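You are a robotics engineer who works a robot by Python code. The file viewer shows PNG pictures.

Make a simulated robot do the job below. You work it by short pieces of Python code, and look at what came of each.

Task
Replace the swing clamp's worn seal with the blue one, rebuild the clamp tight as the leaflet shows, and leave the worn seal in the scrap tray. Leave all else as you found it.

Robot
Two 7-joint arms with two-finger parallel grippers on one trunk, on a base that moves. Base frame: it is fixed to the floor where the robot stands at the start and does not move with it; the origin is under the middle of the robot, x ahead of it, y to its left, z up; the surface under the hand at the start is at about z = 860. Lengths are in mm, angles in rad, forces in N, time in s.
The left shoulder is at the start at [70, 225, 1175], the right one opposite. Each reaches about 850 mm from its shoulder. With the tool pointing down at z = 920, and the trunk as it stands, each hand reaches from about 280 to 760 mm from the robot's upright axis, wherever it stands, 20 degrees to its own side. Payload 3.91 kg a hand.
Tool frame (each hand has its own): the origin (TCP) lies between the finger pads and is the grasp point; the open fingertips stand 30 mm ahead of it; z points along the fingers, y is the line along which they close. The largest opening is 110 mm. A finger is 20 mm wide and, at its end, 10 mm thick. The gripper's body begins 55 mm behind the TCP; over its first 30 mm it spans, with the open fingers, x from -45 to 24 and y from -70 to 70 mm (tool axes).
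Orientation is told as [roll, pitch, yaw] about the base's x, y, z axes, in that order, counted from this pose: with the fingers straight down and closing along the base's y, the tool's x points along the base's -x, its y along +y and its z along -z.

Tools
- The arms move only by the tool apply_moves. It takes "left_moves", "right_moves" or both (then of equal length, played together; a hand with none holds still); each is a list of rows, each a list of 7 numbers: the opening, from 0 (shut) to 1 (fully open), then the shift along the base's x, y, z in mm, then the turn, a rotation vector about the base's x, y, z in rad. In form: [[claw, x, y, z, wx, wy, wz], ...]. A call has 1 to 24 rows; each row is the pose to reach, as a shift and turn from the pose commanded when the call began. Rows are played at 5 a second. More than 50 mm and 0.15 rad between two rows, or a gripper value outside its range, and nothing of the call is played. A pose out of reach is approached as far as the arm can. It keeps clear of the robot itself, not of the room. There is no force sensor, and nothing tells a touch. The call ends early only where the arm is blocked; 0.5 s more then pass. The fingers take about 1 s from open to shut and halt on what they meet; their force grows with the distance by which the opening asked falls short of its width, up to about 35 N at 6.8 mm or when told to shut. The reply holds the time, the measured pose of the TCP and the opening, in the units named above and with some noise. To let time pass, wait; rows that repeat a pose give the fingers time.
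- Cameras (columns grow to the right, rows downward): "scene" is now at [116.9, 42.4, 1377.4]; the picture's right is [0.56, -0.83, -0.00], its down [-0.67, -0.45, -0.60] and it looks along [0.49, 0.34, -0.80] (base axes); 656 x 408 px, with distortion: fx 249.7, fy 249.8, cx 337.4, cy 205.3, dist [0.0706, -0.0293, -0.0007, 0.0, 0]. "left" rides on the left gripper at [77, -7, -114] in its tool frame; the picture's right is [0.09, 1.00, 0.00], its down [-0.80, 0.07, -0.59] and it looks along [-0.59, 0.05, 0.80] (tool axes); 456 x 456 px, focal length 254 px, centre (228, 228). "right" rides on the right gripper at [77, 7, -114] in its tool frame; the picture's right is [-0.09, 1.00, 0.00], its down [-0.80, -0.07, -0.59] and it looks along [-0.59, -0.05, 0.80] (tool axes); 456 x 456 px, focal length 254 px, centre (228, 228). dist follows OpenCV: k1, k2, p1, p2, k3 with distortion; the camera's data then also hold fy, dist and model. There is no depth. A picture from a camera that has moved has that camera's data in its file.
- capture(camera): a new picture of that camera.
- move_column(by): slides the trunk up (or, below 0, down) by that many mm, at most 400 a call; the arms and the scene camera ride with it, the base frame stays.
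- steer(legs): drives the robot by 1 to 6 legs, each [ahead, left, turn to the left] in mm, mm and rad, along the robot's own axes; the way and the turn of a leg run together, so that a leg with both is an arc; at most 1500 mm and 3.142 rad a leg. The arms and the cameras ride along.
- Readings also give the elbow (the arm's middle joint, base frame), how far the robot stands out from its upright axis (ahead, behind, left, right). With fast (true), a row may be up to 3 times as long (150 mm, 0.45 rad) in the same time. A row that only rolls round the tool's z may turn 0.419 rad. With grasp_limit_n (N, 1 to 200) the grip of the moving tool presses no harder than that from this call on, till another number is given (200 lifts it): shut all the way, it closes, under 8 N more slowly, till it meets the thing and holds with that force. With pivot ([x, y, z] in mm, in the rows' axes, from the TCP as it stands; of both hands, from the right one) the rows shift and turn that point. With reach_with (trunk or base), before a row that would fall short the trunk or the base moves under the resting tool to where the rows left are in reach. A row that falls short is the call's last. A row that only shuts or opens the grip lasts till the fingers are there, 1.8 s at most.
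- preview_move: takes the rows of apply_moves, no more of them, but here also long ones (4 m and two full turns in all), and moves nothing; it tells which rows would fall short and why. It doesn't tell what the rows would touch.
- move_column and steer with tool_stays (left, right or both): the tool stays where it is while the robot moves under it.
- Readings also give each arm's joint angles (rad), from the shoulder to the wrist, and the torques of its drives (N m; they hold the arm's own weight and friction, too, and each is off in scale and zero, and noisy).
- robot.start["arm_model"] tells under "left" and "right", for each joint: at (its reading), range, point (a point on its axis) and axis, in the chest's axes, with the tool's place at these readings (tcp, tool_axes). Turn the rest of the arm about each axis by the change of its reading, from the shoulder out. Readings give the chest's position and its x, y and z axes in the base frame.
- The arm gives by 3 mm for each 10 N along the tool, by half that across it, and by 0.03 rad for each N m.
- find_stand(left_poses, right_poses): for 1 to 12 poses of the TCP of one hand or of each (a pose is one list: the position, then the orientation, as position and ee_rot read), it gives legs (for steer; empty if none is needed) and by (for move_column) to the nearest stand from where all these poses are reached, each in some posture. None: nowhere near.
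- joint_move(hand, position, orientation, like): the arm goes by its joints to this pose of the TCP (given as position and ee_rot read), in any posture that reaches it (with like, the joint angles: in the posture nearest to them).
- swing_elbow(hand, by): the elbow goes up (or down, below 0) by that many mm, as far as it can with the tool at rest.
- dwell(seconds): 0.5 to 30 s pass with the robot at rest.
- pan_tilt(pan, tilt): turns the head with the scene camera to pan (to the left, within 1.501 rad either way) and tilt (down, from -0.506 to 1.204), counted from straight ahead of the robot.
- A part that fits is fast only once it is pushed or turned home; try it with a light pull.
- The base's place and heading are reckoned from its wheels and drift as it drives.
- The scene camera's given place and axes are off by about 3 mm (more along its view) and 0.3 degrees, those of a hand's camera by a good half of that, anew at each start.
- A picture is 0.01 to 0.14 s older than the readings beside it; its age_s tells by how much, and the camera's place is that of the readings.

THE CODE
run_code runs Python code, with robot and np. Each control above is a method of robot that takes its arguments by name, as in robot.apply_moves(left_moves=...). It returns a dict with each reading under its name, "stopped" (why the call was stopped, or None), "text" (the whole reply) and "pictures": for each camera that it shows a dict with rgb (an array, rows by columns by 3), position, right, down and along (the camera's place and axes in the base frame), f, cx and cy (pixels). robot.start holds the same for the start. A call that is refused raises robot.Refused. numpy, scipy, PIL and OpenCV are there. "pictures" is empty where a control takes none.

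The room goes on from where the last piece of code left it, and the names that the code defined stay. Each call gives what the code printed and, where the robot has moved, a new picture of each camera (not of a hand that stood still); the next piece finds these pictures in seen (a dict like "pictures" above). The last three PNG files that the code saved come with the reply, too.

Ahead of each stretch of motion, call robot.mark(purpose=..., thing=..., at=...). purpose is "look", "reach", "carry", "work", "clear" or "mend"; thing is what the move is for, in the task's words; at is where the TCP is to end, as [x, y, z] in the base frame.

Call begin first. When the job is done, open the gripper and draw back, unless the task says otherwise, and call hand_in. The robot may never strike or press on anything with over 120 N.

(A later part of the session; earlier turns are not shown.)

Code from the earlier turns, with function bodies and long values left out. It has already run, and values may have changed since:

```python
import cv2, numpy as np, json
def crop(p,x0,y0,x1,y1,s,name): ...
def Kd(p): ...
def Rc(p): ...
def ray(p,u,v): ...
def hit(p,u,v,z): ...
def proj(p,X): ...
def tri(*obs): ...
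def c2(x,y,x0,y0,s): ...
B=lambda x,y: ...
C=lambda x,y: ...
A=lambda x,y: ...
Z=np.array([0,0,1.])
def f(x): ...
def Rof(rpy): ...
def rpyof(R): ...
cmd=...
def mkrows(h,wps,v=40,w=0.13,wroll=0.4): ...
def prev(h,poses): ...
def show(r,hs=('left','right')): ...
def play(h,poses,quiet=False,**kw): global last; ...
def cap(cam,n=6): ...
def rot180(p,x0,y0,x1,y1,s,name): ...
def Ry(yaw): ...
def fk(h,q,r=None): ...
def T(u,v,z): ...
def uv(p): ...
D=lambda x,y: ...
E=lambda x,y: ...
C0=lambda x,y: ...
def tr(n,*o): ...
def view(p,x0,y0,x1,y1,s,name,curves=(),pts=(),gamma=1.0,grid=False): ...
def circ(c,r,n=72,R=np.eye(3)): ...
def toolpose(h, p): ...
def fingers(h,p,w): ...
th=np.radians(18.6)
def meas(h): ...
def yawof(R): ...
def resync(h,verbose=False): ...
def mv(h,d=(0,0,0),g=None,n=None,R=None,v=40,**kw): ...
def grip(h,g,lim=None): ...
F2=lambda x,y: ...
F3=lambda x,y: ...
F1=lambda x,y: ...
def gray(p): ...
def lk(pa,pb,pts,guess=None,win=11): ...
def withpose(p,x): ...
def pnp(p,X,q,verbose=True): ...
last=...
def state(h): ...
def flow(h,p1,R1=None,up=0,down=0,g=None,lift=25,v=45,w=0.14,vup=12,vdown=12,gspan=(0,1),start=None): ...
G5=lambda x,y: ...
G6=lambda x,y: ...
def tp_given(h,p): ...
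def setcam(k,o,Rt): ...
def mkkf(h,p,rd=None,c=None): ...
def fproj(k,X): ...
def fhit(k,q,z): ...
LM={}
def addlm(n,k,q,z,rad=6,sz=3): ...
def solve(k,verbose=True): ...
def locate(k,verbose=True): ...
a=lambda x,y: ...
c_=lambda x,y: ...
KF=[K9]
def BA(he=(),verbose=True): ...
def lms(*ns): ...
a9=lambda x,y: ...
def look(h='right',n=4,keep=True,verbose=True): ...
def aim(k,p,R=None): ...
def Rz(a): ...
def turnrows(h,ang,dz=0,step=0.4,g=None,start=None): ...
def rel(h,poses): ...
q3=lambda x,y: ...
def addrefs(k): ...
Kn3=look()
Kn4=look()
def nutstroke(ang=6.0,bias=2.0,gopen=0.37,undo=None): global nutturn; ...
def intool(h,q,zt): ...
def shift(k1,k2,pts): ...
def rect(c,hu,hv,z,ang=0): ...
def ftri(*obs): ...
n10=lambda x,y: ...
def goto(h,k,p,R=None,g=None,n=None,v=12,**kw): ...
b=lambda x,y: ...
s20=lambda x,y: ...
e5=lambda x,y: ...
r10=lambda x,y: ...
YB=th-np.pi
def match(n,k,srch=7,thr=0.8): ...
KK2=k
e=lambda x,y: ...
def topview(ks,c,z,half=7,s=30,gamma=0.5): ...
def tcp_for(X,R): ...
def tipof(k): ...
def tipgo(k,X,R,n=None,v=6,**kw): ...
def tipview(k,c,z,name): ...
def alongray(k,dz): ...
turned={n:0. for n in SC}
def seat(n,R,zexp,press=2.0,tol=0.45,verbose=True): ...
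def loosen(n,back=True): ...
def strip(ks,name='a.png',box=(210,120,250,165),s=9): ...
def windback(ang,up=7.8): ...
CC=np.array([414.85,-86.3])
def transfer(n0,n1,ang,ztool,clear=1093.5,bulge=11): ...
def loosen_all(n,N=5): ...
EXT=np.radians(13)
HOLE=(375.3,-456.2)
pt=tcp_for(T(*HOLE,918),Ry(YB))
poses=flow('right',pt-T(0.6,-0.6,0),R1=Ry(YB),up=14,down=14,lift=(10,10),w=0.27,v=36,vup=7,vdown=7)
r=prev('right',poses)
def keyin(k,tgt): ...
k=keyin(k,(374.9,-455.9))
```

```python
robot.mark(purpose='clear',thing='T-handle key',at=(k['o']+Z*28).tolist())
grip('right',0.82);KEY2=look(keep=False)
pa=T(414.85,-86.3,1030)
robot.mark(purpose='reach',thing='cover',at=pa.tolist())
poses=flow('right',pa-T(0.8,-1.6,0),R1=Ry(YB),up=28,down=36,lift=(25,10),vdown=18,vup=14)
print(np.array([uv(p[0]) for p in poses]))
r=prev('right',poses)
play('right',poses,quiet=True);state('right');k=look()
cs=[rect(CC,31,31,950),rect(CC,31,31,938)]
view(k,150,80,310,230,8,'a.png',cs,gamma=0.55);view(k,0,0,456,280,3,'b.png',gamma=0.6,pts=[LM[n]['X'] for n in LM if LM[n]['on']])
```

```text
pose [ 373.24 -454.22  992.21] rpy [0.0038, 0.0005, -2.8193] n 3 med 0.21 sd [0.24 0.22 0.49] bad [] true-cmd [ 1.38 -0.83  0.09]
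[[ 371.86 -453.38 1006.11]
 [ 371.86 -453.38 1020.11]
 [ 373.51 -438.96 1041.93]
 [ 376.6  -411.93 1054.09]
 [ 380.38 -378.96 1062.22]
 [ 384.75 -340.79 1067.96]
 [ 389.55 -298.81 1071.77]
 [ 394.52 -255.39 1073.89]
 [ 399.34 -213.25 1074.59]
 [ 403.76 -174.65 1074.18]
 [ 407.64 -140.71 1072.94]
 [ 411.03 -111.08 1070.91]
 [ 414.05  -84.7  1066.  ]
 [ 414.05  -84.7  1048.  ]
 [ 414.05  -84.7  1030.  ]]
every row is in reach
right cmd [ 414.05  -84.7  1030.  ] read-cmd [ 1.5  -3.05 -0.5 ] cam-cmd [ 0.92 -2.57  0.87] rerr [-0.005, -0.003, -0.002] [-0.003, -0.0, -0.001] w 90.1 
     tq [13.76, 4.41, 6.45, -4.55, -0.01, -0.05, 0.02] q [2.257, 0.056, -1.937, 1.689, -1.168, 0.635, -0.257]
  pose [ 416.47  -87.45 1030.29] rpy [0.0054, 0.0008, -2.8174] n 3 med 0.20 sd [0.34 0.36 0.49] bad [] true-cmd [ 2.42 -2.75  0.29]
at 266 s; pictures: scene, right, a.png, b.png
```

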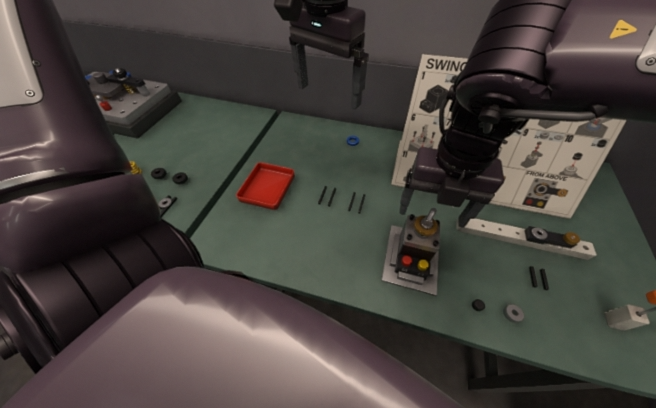

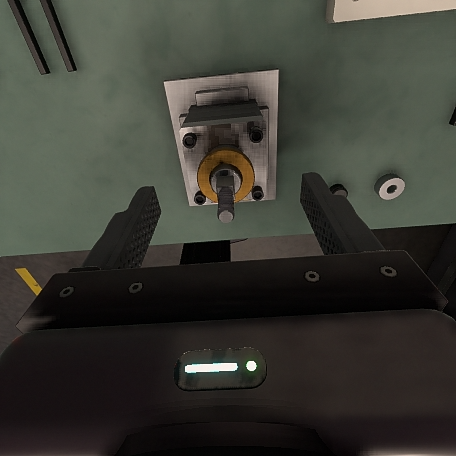

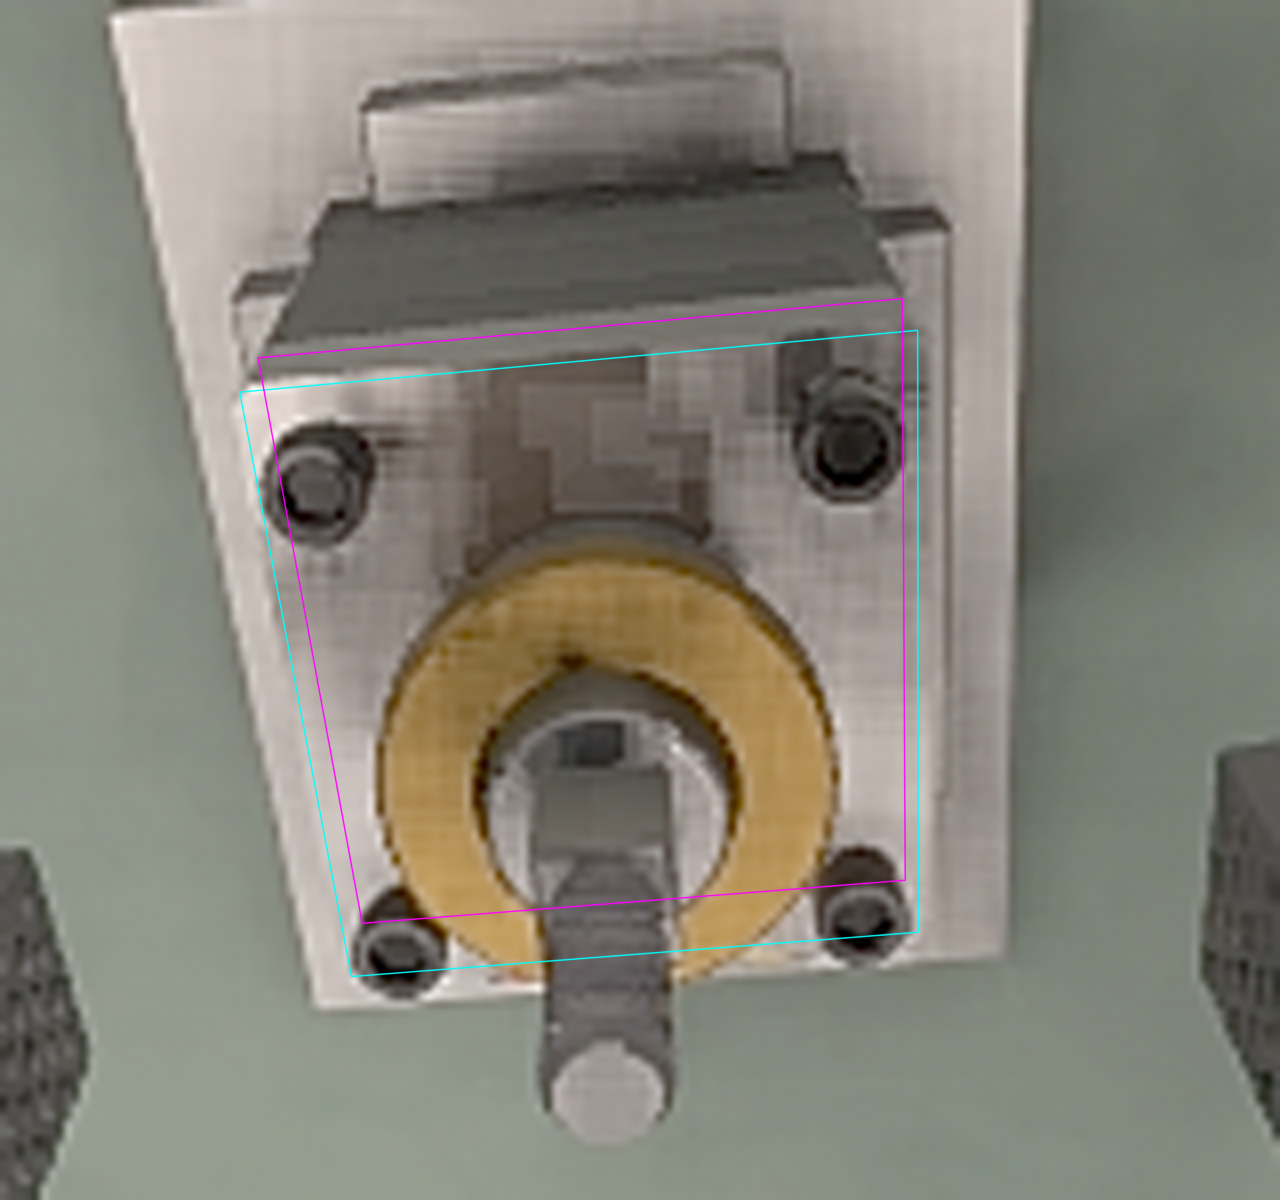

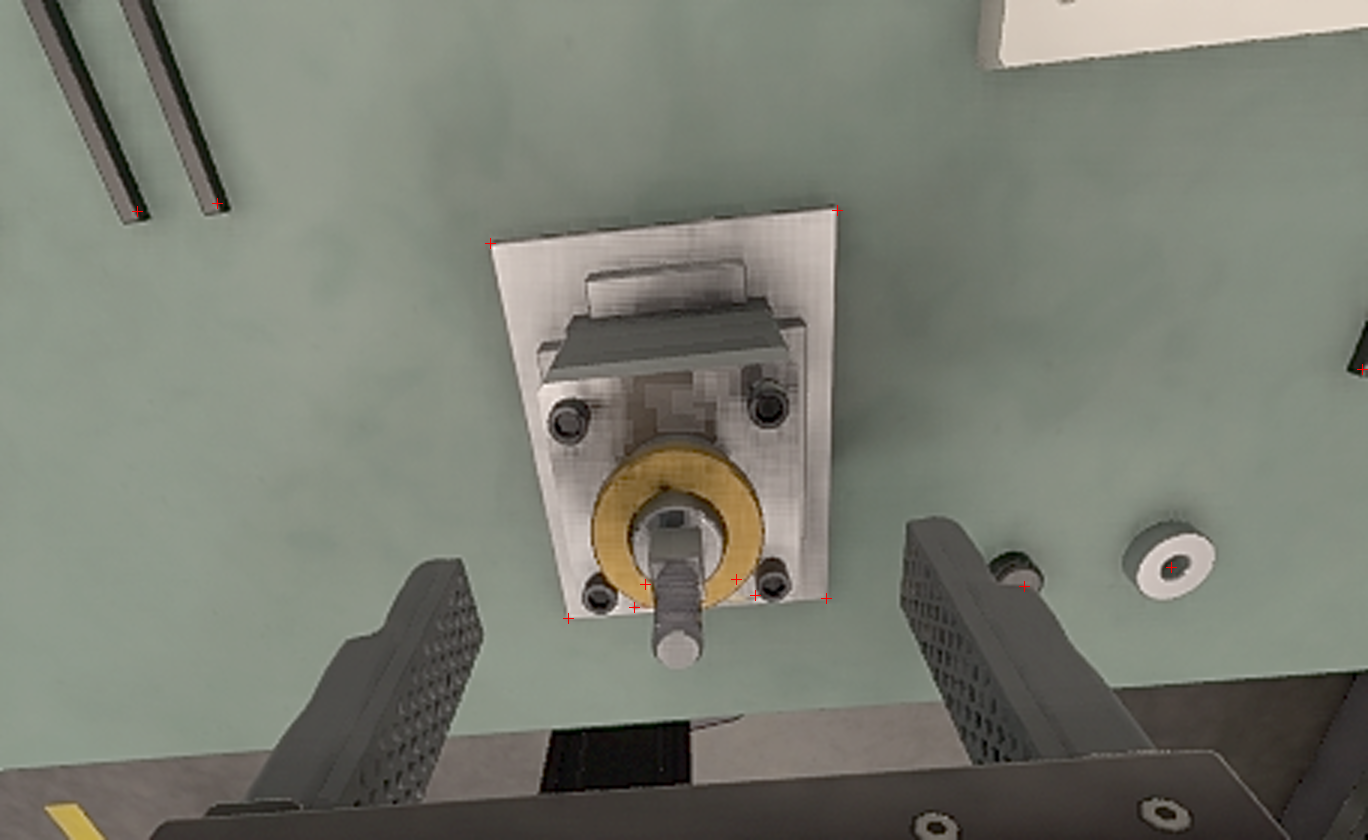

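```python
KC0=k;e=lambda x,y:np.array(c2(x,y,150,80,8))
for n,q,z,r in [('k3',e(367,105),878.5,5),('k4',e(783,65),878.5,5),('k5',e(237,297),878.5,4),('k6',e(946,228),878.5,4),('rc',q3(1002,66),879.7,6),('nut2',q3(1175,566),871.7,8),('c0',q3(132,215),864,6),('c1',q3(215,208),864,6)]:
    addlm(n,k,q,z,r,sz=1.0);LM[n]['maxang']=15
for n,q in(('pFL',q3(569,618)),('pFR',q3(827,599))):
    if n not in k['obs']: print('add',n);k['obs'][n]=np.array(q)
for k_ in(Kn3,):
    for n in('k3','k4','k5','k6','rc','c0','c1'):
        c=match(n,k_,4)
        if c is not None: k_['obs'][n]=c
print(len(KF));BA(he=['right']);solve(k);addrefs(k)
lms('pFL','pFR','pBL','pBR','sFL','sFR','sBL','sBR','h1','k3')
cs=[rect(CC,31,31,949),rect(CC,31,31,935)]
view(Kn4,170,95,290,140,10,'a.png',cs,gamma=0.55);view(Kn3,170,95,290,140,10,'b.png',cs,gamma=0.55);view(k,170,95,290,140,10,'c.png',cs,gamma=0.55)
```

```text
add pFL
29
cost 279.4440379376558 m 1183 it 4
right [  78.07    6.63 -113.82] [ 3.41  0.98 -0.06] sd [0.41 0.31 0.91] [0.66 1.05 2.98]
  pose [ 416.53  -87.7  1030.37] rpy [0.0055, 0.001, -2.8175] n 12 med 0.09 sd [0.28 0.23 0.19] bad [] true-cmd [ 2.48 -3.    0.37]
pFL [329.97 -32.06 865.5 ] [0.38 0.37 0.65] 22
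pFR [ 330.46 -140.9   865.84] [0.35 0.35 0.64] 21
pBL [469.2  -31.51 865.19] [0.34 0.34 0.63] 20
pBR [ 468.8  -141.33  865.74] [0.31 0.31 0.63] 15
sFL [390.96 -62.45 952.35] [0.23 0.23 0.65] 15
sFR [ 391.02 -110.48  952.88] [0.28 0.21 0.86] 10
sBL [438.2  -61.96 952.6 ] [0.27 0.27 0.7 ] 3
sBR [ 438.99 -110.98  954.63] [0.26 0.28 0.83] 3
h1 [ 515.18 -196.1   879.45] [0.52 0.49 0.65] 11
k3 [458.39 -62.31 878.51] [0.36 0.31 1.  ] 2
at 266 s; pictures: a.png, b.png, c.png
```

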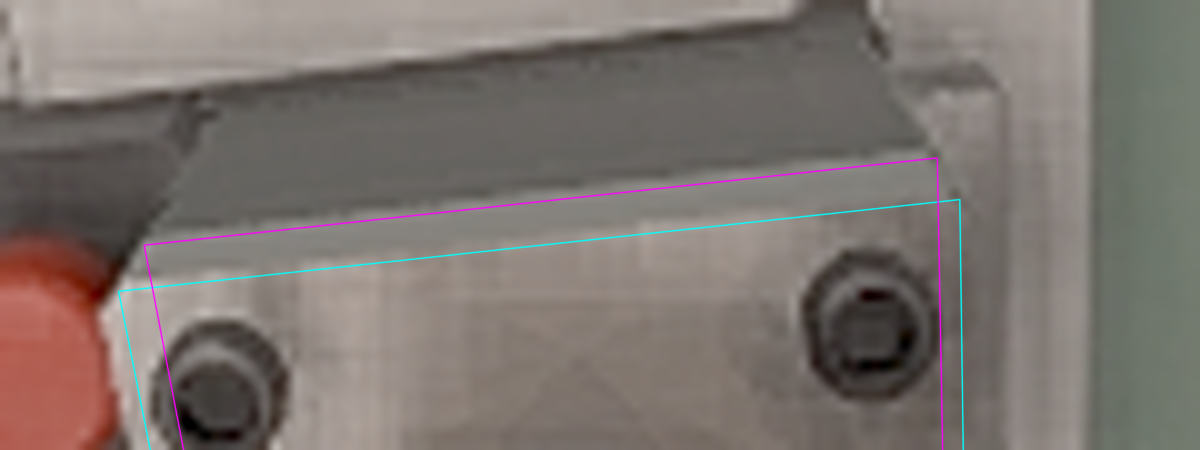

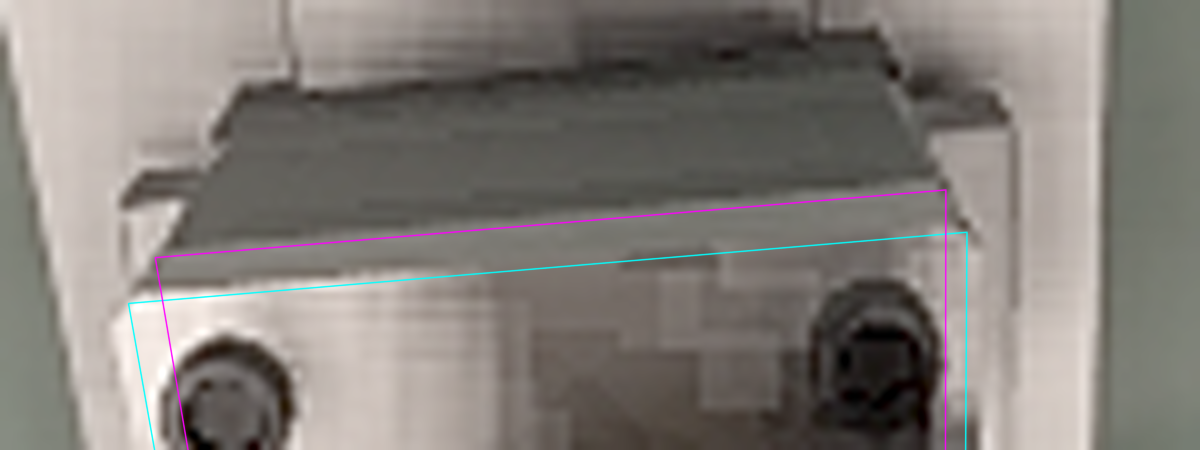

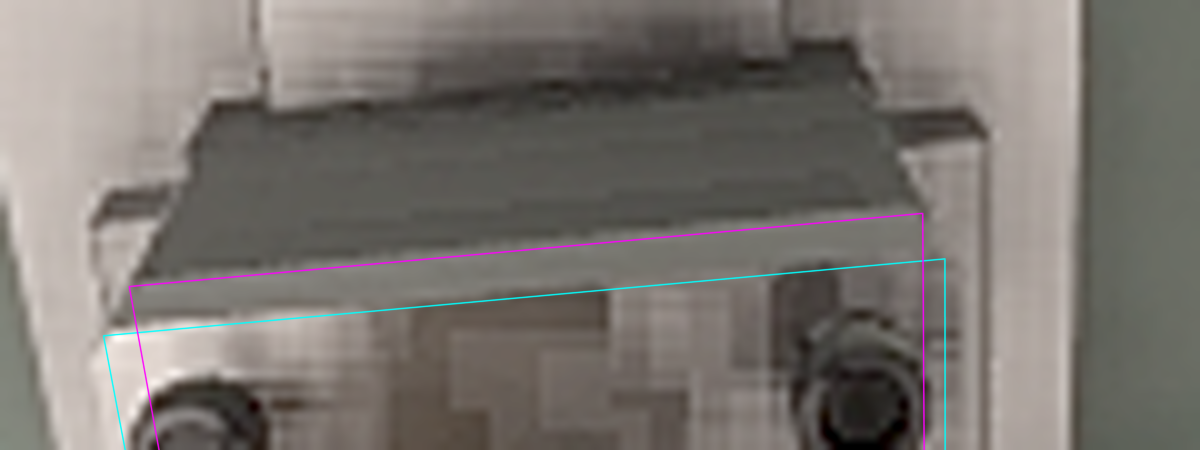

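```python
pg=T(414.85,-86.3,972.3)
robot.mark(purpose='reach',thing='cover',at=pg.tolist())
goto('right',k,pg,Ry(YB),v=15);k=look();addrefs(k)
pc,Rcm=aim(k,pg,Ry(YB));print(uv(pc-cmd['right']['p']))
g0=cmd['right']['g']
play('right',[(pc,Rcm,g0),(pc,Rcm,0.0)],quiet=True,grasp_limit_n=200);state('right');KC1=look(n=6);addrefs(KC1)
view(KC1,130,70,330,260,6,'a.png',gamma=0.55)
robot.mark(purpose='work',thing='cover',at=(pg+Z*7).tolist())
mv('right',(0,0,7),n=3);state('right');k=look(keep=False)
view(k,130,70,330,260,6,'b.png',gamma=0.55)
```

```text
pose [412.55 -85.29 972.53] rpy [-0.0036, -0.0026, -2.8093] n 9 med 0.23 sd [0.2  0.16 0.18] bad [] true-cmd [ 0.18 -1.99  0.6 ]
[ 2.3  -1.01 -0.23]
right cmd [414.67 -84.31 971.7 ] read-cmd [-0.17 -1.83 -1.3 ] cam-cmd [ 0.01 -1.82 -0.99] rerr [0.0, -0.0, 0.004] [0.002, 0.002, 0.003] w 64.0 
     tq [14.62, 3.25, 6.97, -4.51, 0.17, -0.12, 0.02] q [2.149, 0.037, -1.997, 1.719, -1.084, 0.51, -0.206]
  pose [415.24 -86.18 971.  ] rpy [-0.0018, 0.0012, -2.819] n 9 med 0.18 sd [0.2  0.16 0.17] bad [] true-cmd [ 0.58 -1.87 -0.7 ]
right cmd [414.67 -84.31 978.7 ] read-cmd [-0.23 -2.34 -2.4 ] cam-cmd [-0.48 -1.61 -0.61] rerr [0.0, -0.0, 0.006] [0.002, 0.002, 0.005] w 64.0 
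     tq [15.95, 4.92, 7.66, -4.64, -0.07, 0.11, -0.04] q [2.162, 0.042, -1.986, 1.723, -1.094, 0.522, -0.208]
  pose [414.95 -86.37 977.93] rpy [-0.0013, 0.0011, -2.8185] n 9 med 0.18 sd [0.21 0.17 0.18] bad ['k4'] true-cmd [ 0.28 -2.06 -0.78]
at 271 s; pictures: scene, right, a.png, b.png
```

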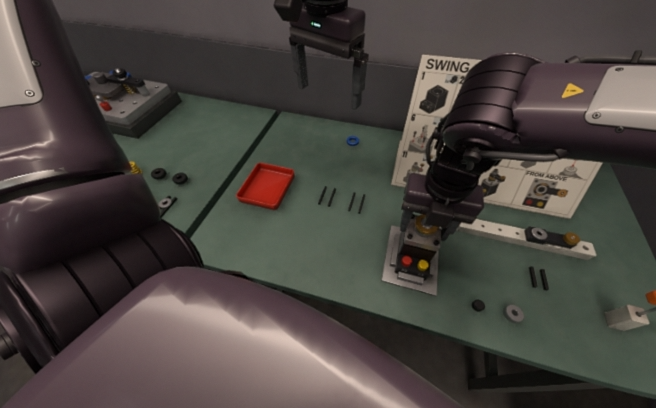

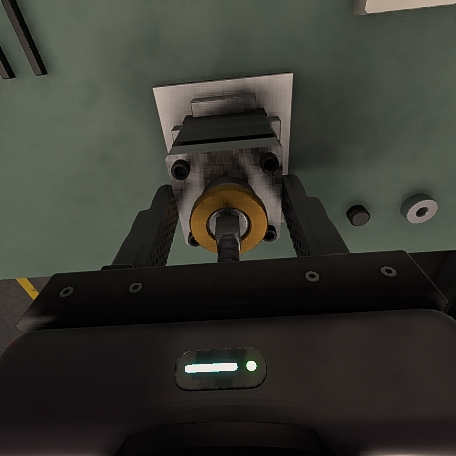

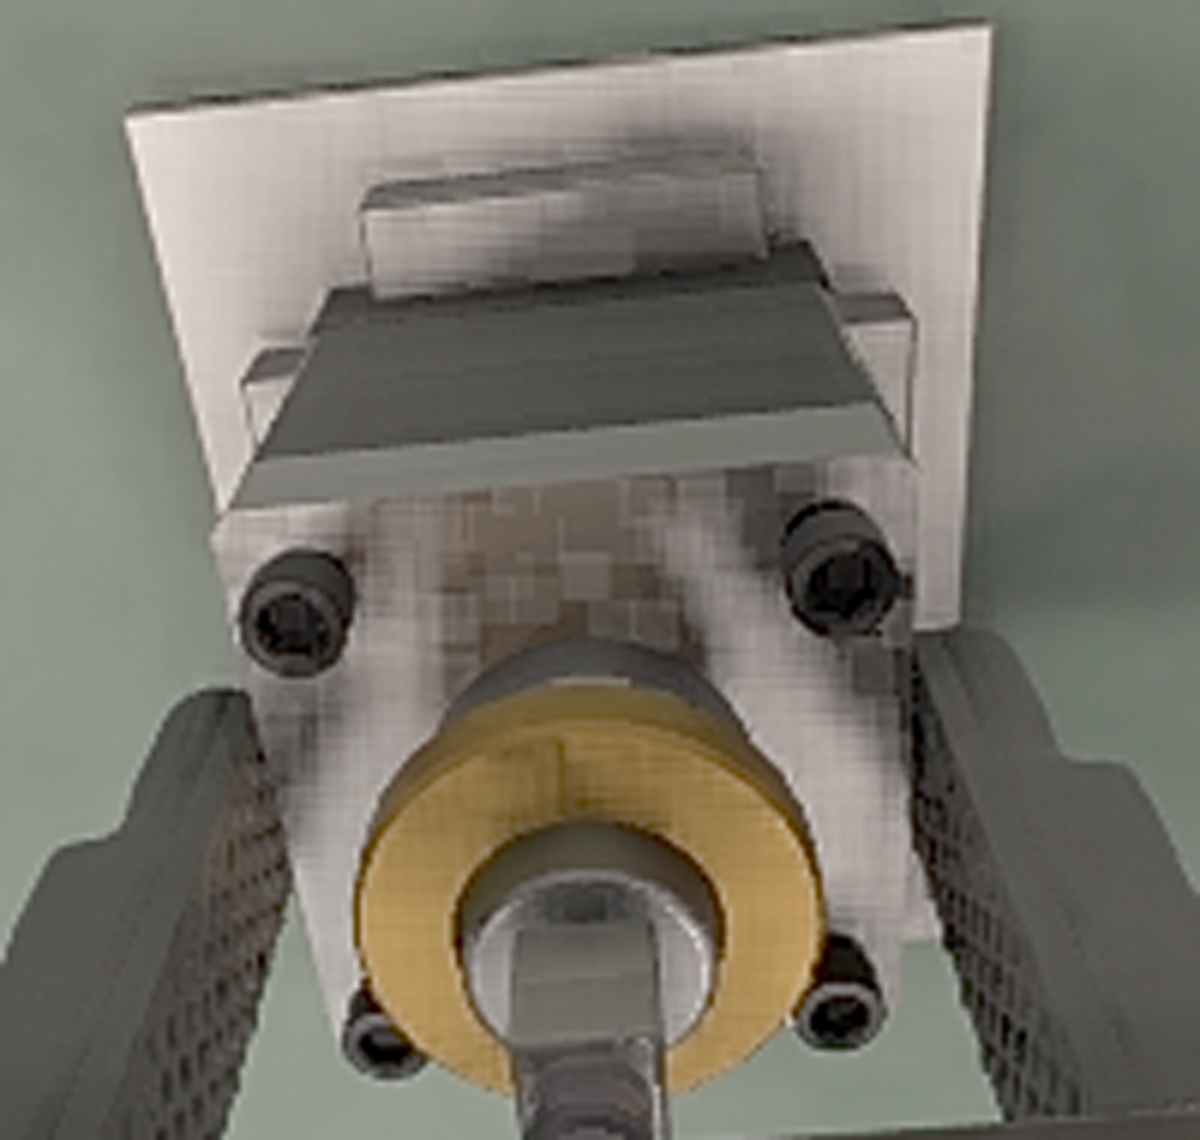

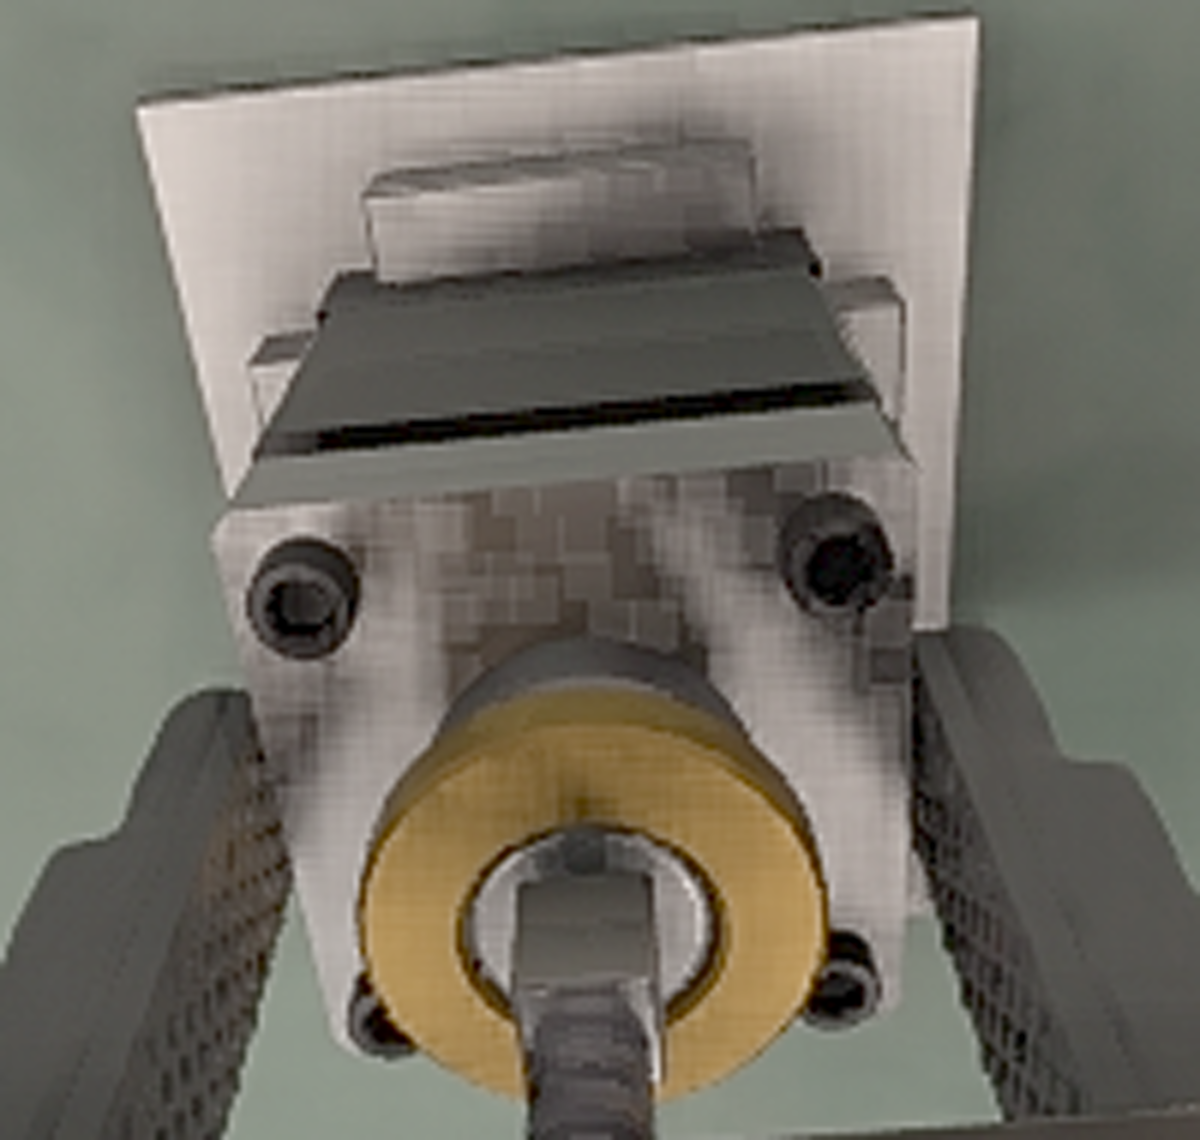

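```python
KC2=k
robot.mark(purpose='carry',thing='cover',at=(pg+Z*108).tolist())
mv('right',(0,0,40),v=8);state('right');KC3=look(keep=False)
view(KC3,130,70,330,260,6,'a.png',gamma=0.55)
Sx=cap('scene',4);view(Sx,385,180,475,290,10,'b.png',gamma=0.6)
```

```text
right cmd [ 414.67  -84.31 1018.7 ] read-cmd [ 0.75 -1.29  0.7 ] cam-cmd [ 0.81 -0.79  1.76] rerr [0.0, -0.0, 0.004] [0.003, 0.002, 0.003] w 64.0 
     tq [14.92, 4.3, 7.26, -5.79, 0.0, 0.04, -0.04] q [2.236, 0.052, -1.941, 1.698, -1.15, 0.613, -0.239]
  pose [ 416.14  -85.41 1020.7 ] rpy [-0.0019, 0.0009, -2.8196] n 10 med 0.13 sd [0.28 0.22 0.2 ] bad [] true-cmd [ 1.48 -1.1   2.  ]
at 272 s; pictures: scene, right, a.png, b.png
```

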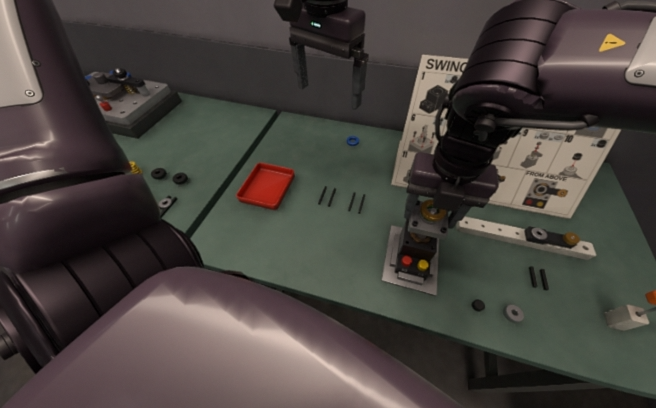

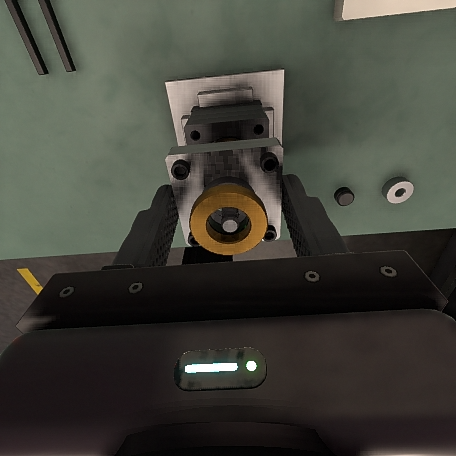

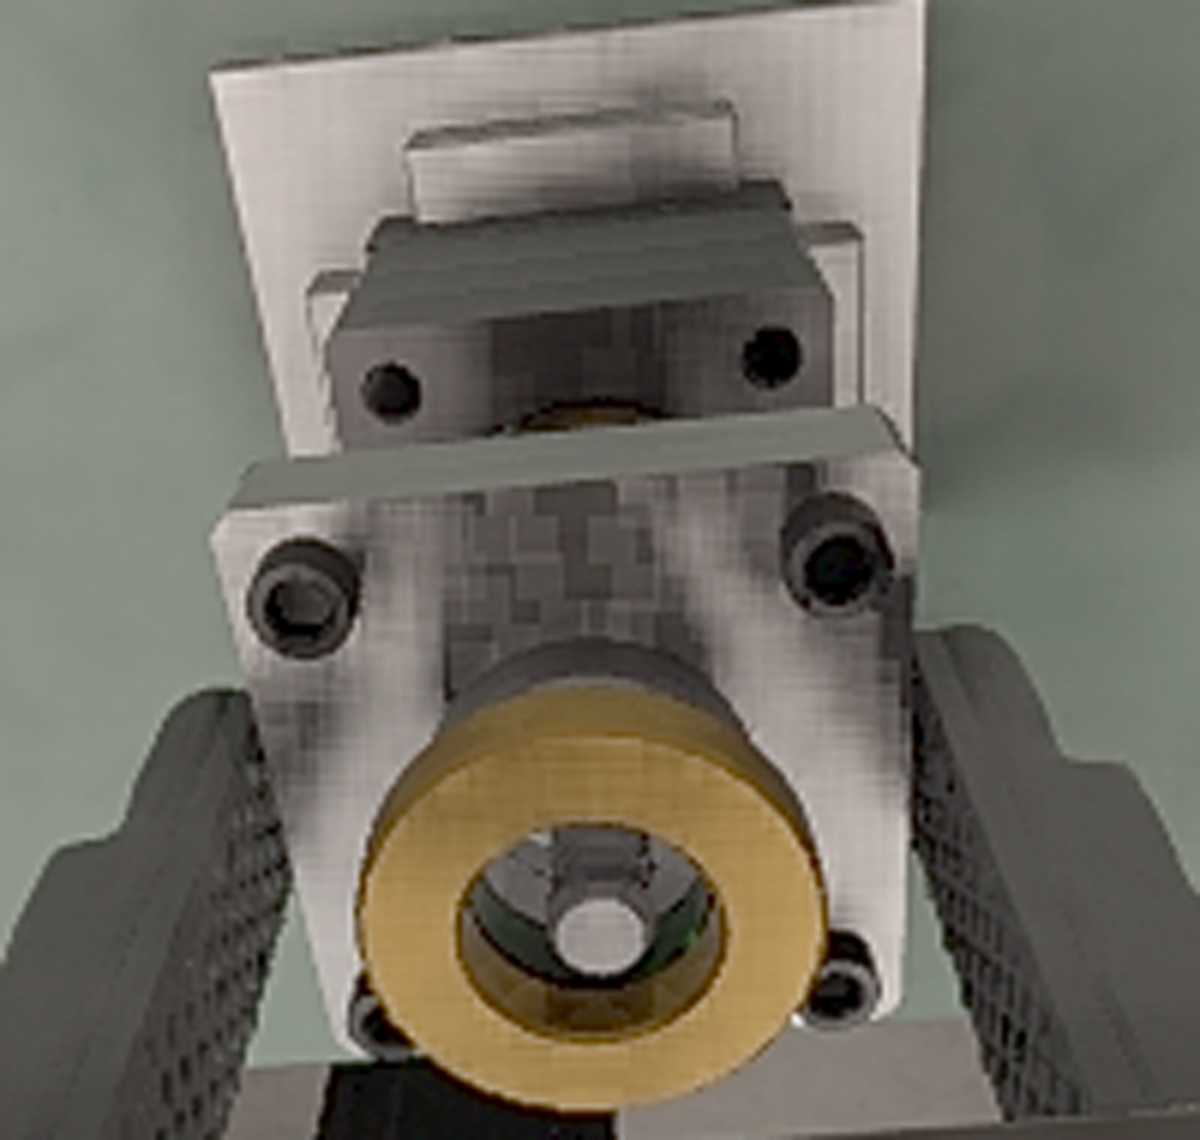

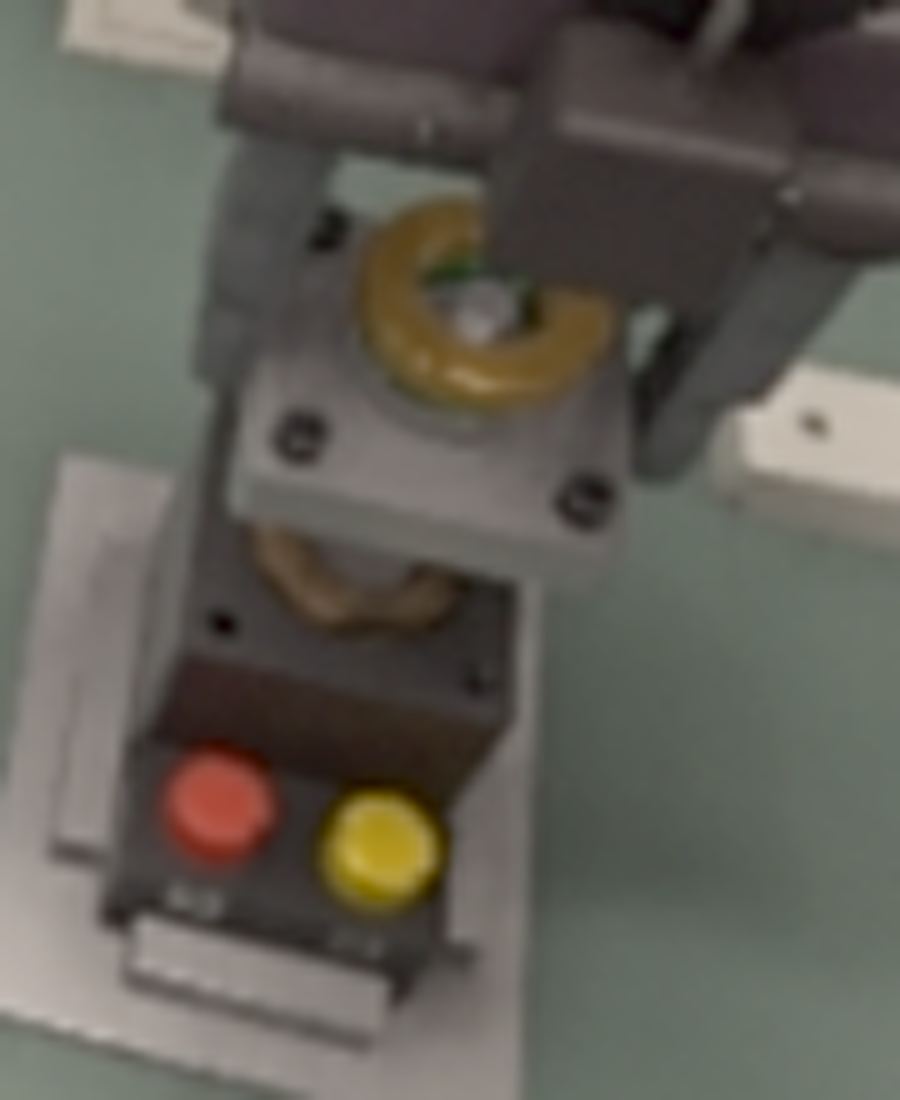

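```python
def play2(pl,pr,**kw):
    global last
    n=max(len(pl),len(pr));pl=pl+[pl[-1]]*(n-len(pl));pr=pr+[pr[-1]]*(n-len(pr))
    for i in range(0,n,24):
        a,b=pl[i:i+24],pr[i:i+24]
        r=robot.apply_moves(left_moves=rel('left',a),right_moves=rel('right',b),**kw);last=r
        for h,ch in(('left',a),('right',b)): cmd[h]=dict(p=ch[-1][0].copy(),R=ch[-1][1].copy(),g=ch[-1][2])
        if r['stopped']: print('STOPPED',r['text']);break
    return r
mv('right',(-0.8,-0.8,58),v=9);state('right');KC4=look();addrefs(KC4)
view(KC4,130,70,330,260,6,'a.png',gamma=0.55)
print(last['left_position'],last['left_ee_rot'],cmd['left']['p'])
pr=flow('right',T(405,-335,1085),lift=(3,0),v=26)
pa=T(414.85,-86.3,1075)
pl=flow('left',pa,R1=Ry(th),lift=(0,15),v=30,g=0.55)
pl=[(cmd['left']['p'].copy(),cmd['left']['R'].copy(),1.0)]*3+pl
print(len(pr),len(pl),[round(float(np.linalg.norm(a[0]-b[0]))) for a,b in zip(pl,pr+[pr[-1]]*9)])
n=max(len(pl),len(pr))
r=robot.preview_move(left_moves=rel('left',pl+[pl[-1]]*(n-len(pl))),right_moves=rel('right',pr+[pr[-1]]*(n-len(pr))));print(r['text'])
```

```text
right cmd [ 413.87  -85.11 1076.7 ] read-cmd [ 0.95 -1.35  0.4 ] cam-cmd [ 0.28 -2.03  2.44] rerr [-0.0, 0.002, 0.004] [0.003, 0.003, 0.002] w 64.0 
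     tq [13.95, 5.56, 6.86, -5.97, 0.08, -0.08, -0.03] q [2.34, 0.065, -1.897, 1.648, -1.232, 0.74, -0.307]
  pose [ 415.57  -86.95 1078.73] rpy [-0.0009, -0.0002, -2.8191] n 10 med 0.15 sd [0.38 0.33 0.27] bad [] true-cmd [ 1.7  -1.84  2.02]
[478.7, 310.5, 1148.2] [-0.002, 0.002, 0.0] [ 479.3  309.7 1148.6]
13 16 [287, 300, 316, 316, 318, 319, 318, 316, 310, 302, 293, 285, 279, 263, 252, 249]
left hand would fall short: row 12, 13, 14, 15, 16 (row 12: joint 5, 7 at its end (1 is at the shoulder); short by 8.0 mm and 0.017 rad; the last pose is in reach with the trunk moved by -250.0 mm; with reach_with the robot looks for a place from which the rows are in reach)
at 274 s; pictures: scene, right, a.png
```

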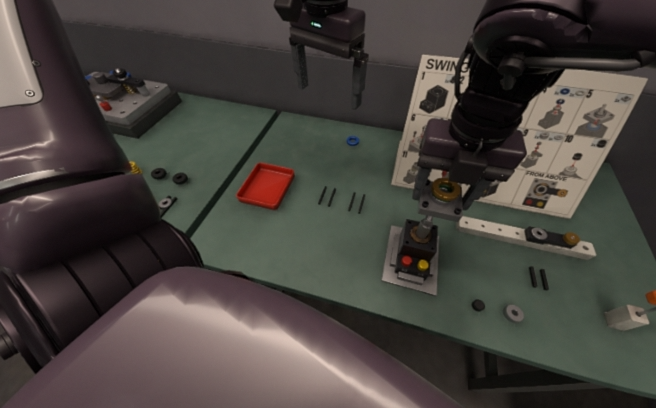

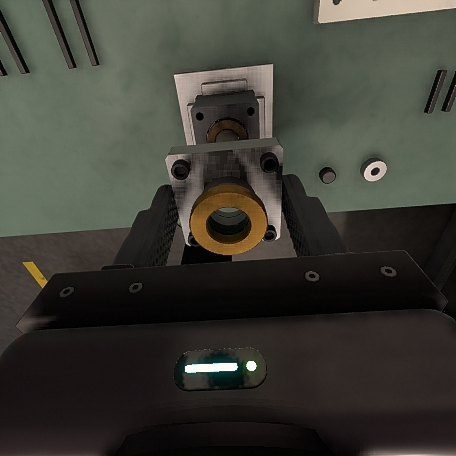

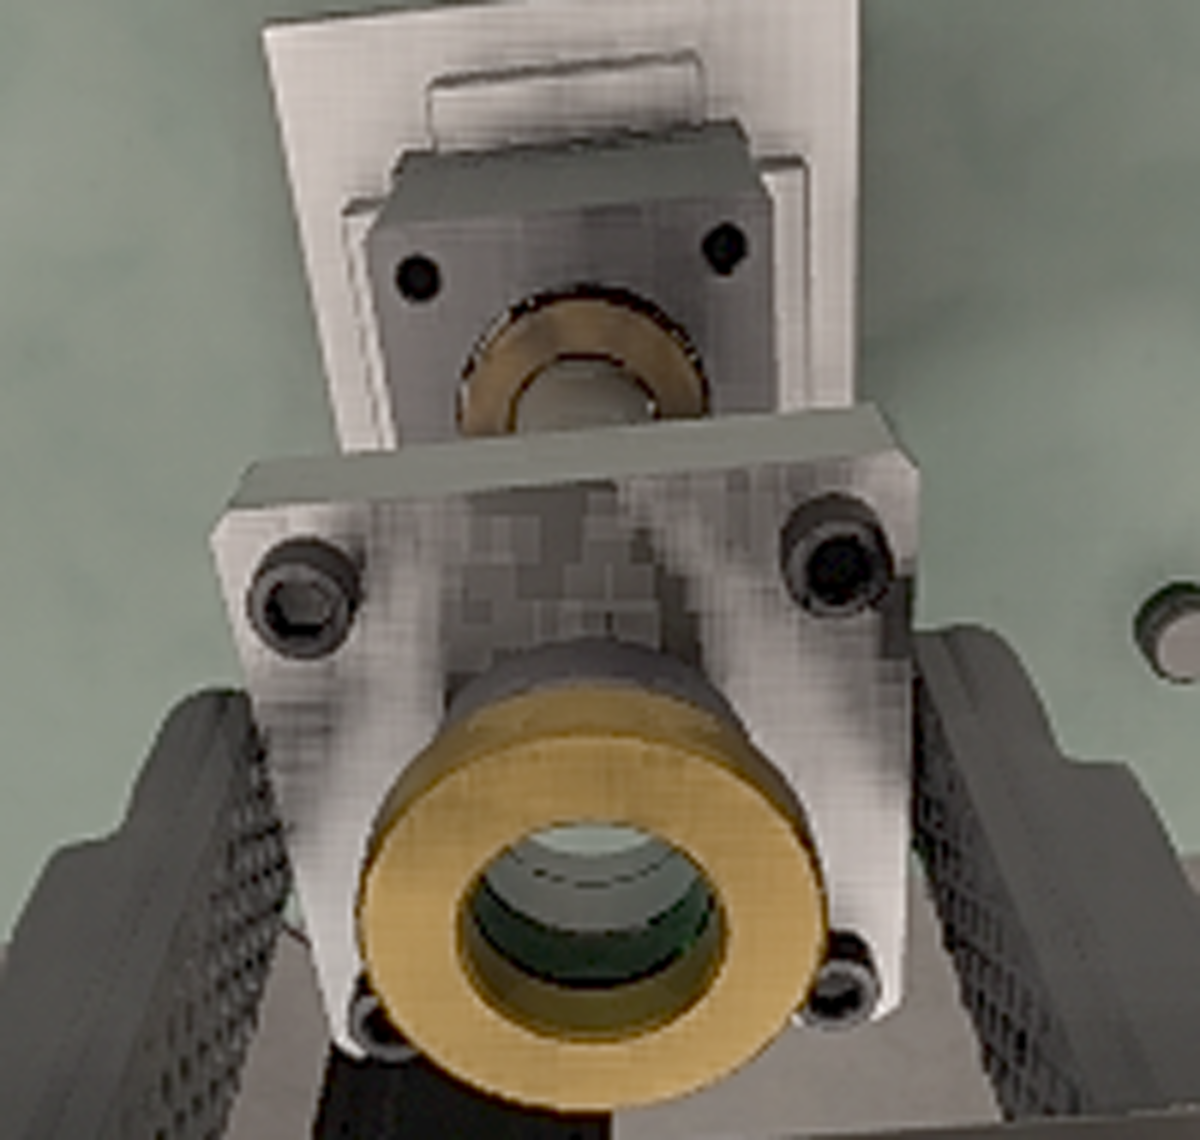

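```python
for yw in(0.0,-0.2,-0.4):
    rows=[(T(414.85,-86.3,1075),Ry(yw),.5),(T(414.85,-86.3,966),Ry(yw),.5),(T(414.85,-86.3,1065),Ry(yw),.5),(np.array([382,457,905.]),Ry(yw),.5),(np.array([668,359,892.]),Ry(yw),.5),(T(414.85,-86.3,1065),Ry(yw),.5),(T(414.85,-86.3,966),Ry(yw),.5)]
    n=len(rows)
    r=robot.preview_move(left_moves=rel('left',rows),right_moves=rel('right',[pr[-1]]*n));print(yw,r['text'])
Sx=cap('scene',6);view(Sx,395,200,455,290,12,'b.png',gamma=0.6)
```

```text
0.0 left hand would fall short: row 2, 4, 7 (row 2: joint 5, 7 at its end (1 is at the shoulder); short by 73.0 mm and 0.0 rad; the last pose is in reach with the trunk moved by 200.0 mm; with reach_with the robot looks for a place from which the rows are in reach)
-0.2 left hand would fall short: row 4 (row 4: joint 3, 5 at its end (1 is at the shoulder); short by 60.0 mm and 0.0 rad; the last pose is in reach with the trunk moved by 250.0 mm; with reach_with the robot looks for a place from which the rows are in reach)
-0.4 left hand would fall short: row 4 (row 4: joint 3, 5 at its end (1 is at the shoulder); short by 60.0 mm and 0.0 rad; the last pose is in reach with the trunk moved by 250.0 mm; with reach_with the robot looks for a place from which the rows are in reach)
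at 274 s; pictures: scene, b.png
```

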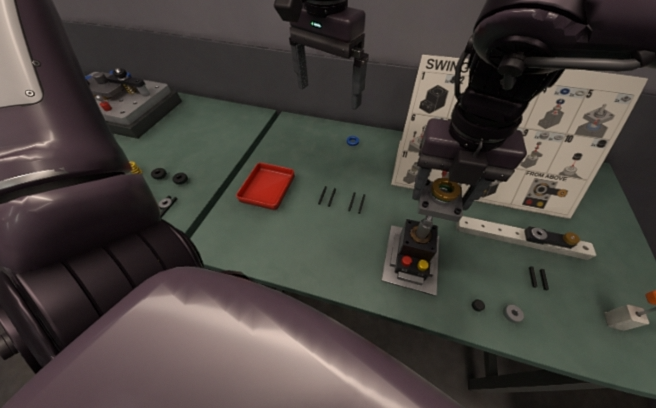

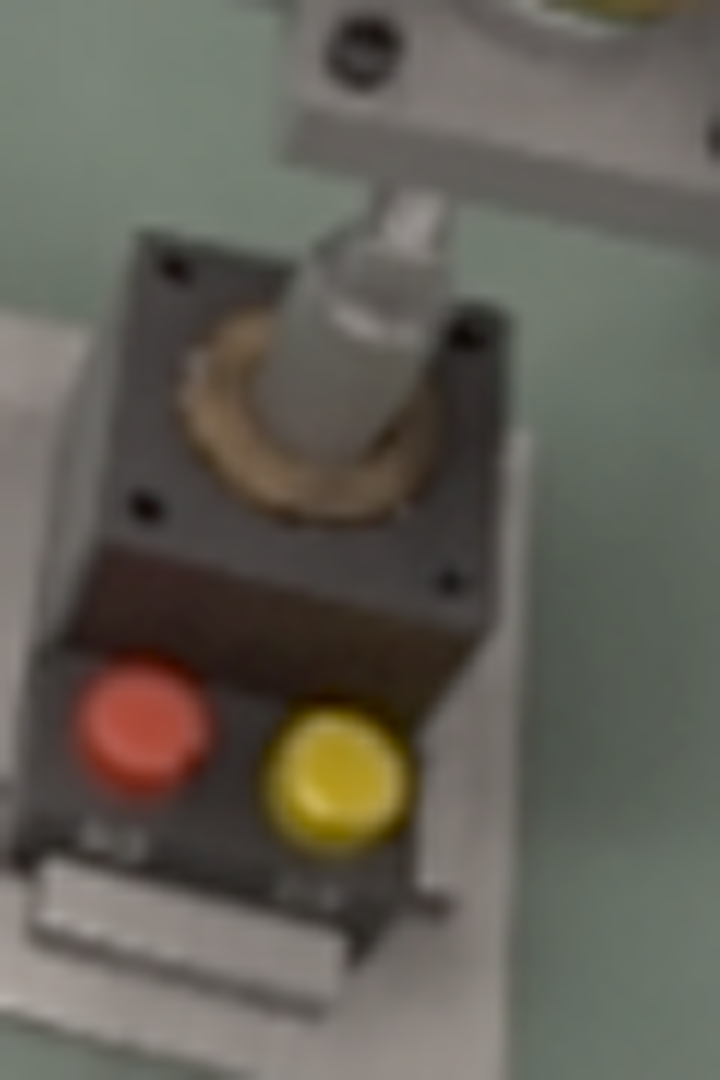

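```python
YS=-0.3
pl=flow('left',T(414.85,-86.3,1070),R1=Ry(YS),lift=(0,15),v=30,g=0.5)
pl=[(cmd['left']['p'].copy(),cmd['left']['R'].copy(),1.0)]*3+pl
n=max(len(pl),len(pr))
r=robot.preview_move(left_moves=rel('left',pl+[pl[-1]]*(n-len(pl))),right_moves=rel('right',pr+[pr[-1]]*(n-len(pr))));print(r['text'])
if 'every' in r['text']:
    robot.mark(purpose='reach',thing='worn seal',at=pl[-1][0].tolist())
    play2(pl,pr);state('left');state('right')
    KL=look('left',n=8);view(KL,150,80,310,240,8,'a.png',[circ(T(*CC,941),18),rect(CC,32,32,936.3),circ(T(*CC,1022.7),4.2)]+fingers('left',KL,last['left_gripper_width']),gamma=0.55)
    k=look('right',keep=False);view(k,130,120,330,270,5,'b.png',gamma=0.55)
```

```text
every row is in reach
left cmd [ 414.85  -86.3  1070.  ] read-cmd [-2.28 -0.57 -0.1 ] cam-cmd [-1.7  -0.78 -2.89] rerr [0.004, -0.001, -0.001] [0.005, 0.0, -0.0] w 54.8 
     tq [13.65, 2.22, 9.01, -4.19, -0.15, 0.03, 0.01] q [2.426, 0.332, -2.018, 1.902, -1.18, 0.707, 2.801]
right cmd [ 405. -335. 1085.] read-cmd [ 1.02 -2.2  -1.  ] cam-cmd [ 1.13 -3.66 -0.09] rerr [0.002, 0.0, 0.004] [0.005, 0.004, 0.005] w 64.0 
     tq [15.34, -1.78, 7.31, -6.05, 0.08, -0.02, 0.03] q [2.489, 0.532, -2.293, 1.731, -1.285, 0.717, -0.874]
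  pose [ 412.54  -86.2  1071.03] rpy [0.0077, 0.0027, -0.296] n 16 med 0.25 sd [0.3  0.23 0.21] bad [] true-cmd [-2.31  0.1   1.03]
  pose [ 406.53 -338.93 1084.69] rpy [-0.0032, -0.0003, -2.8216] n 8 med 0.16 sd [0.4 0.4 0.5] bad ['pFL', 'capc'] true-cmd [ 1.53 -3.93 -0.31]
at 278 s; pictures: scene, right, left, a.png, b.png
```

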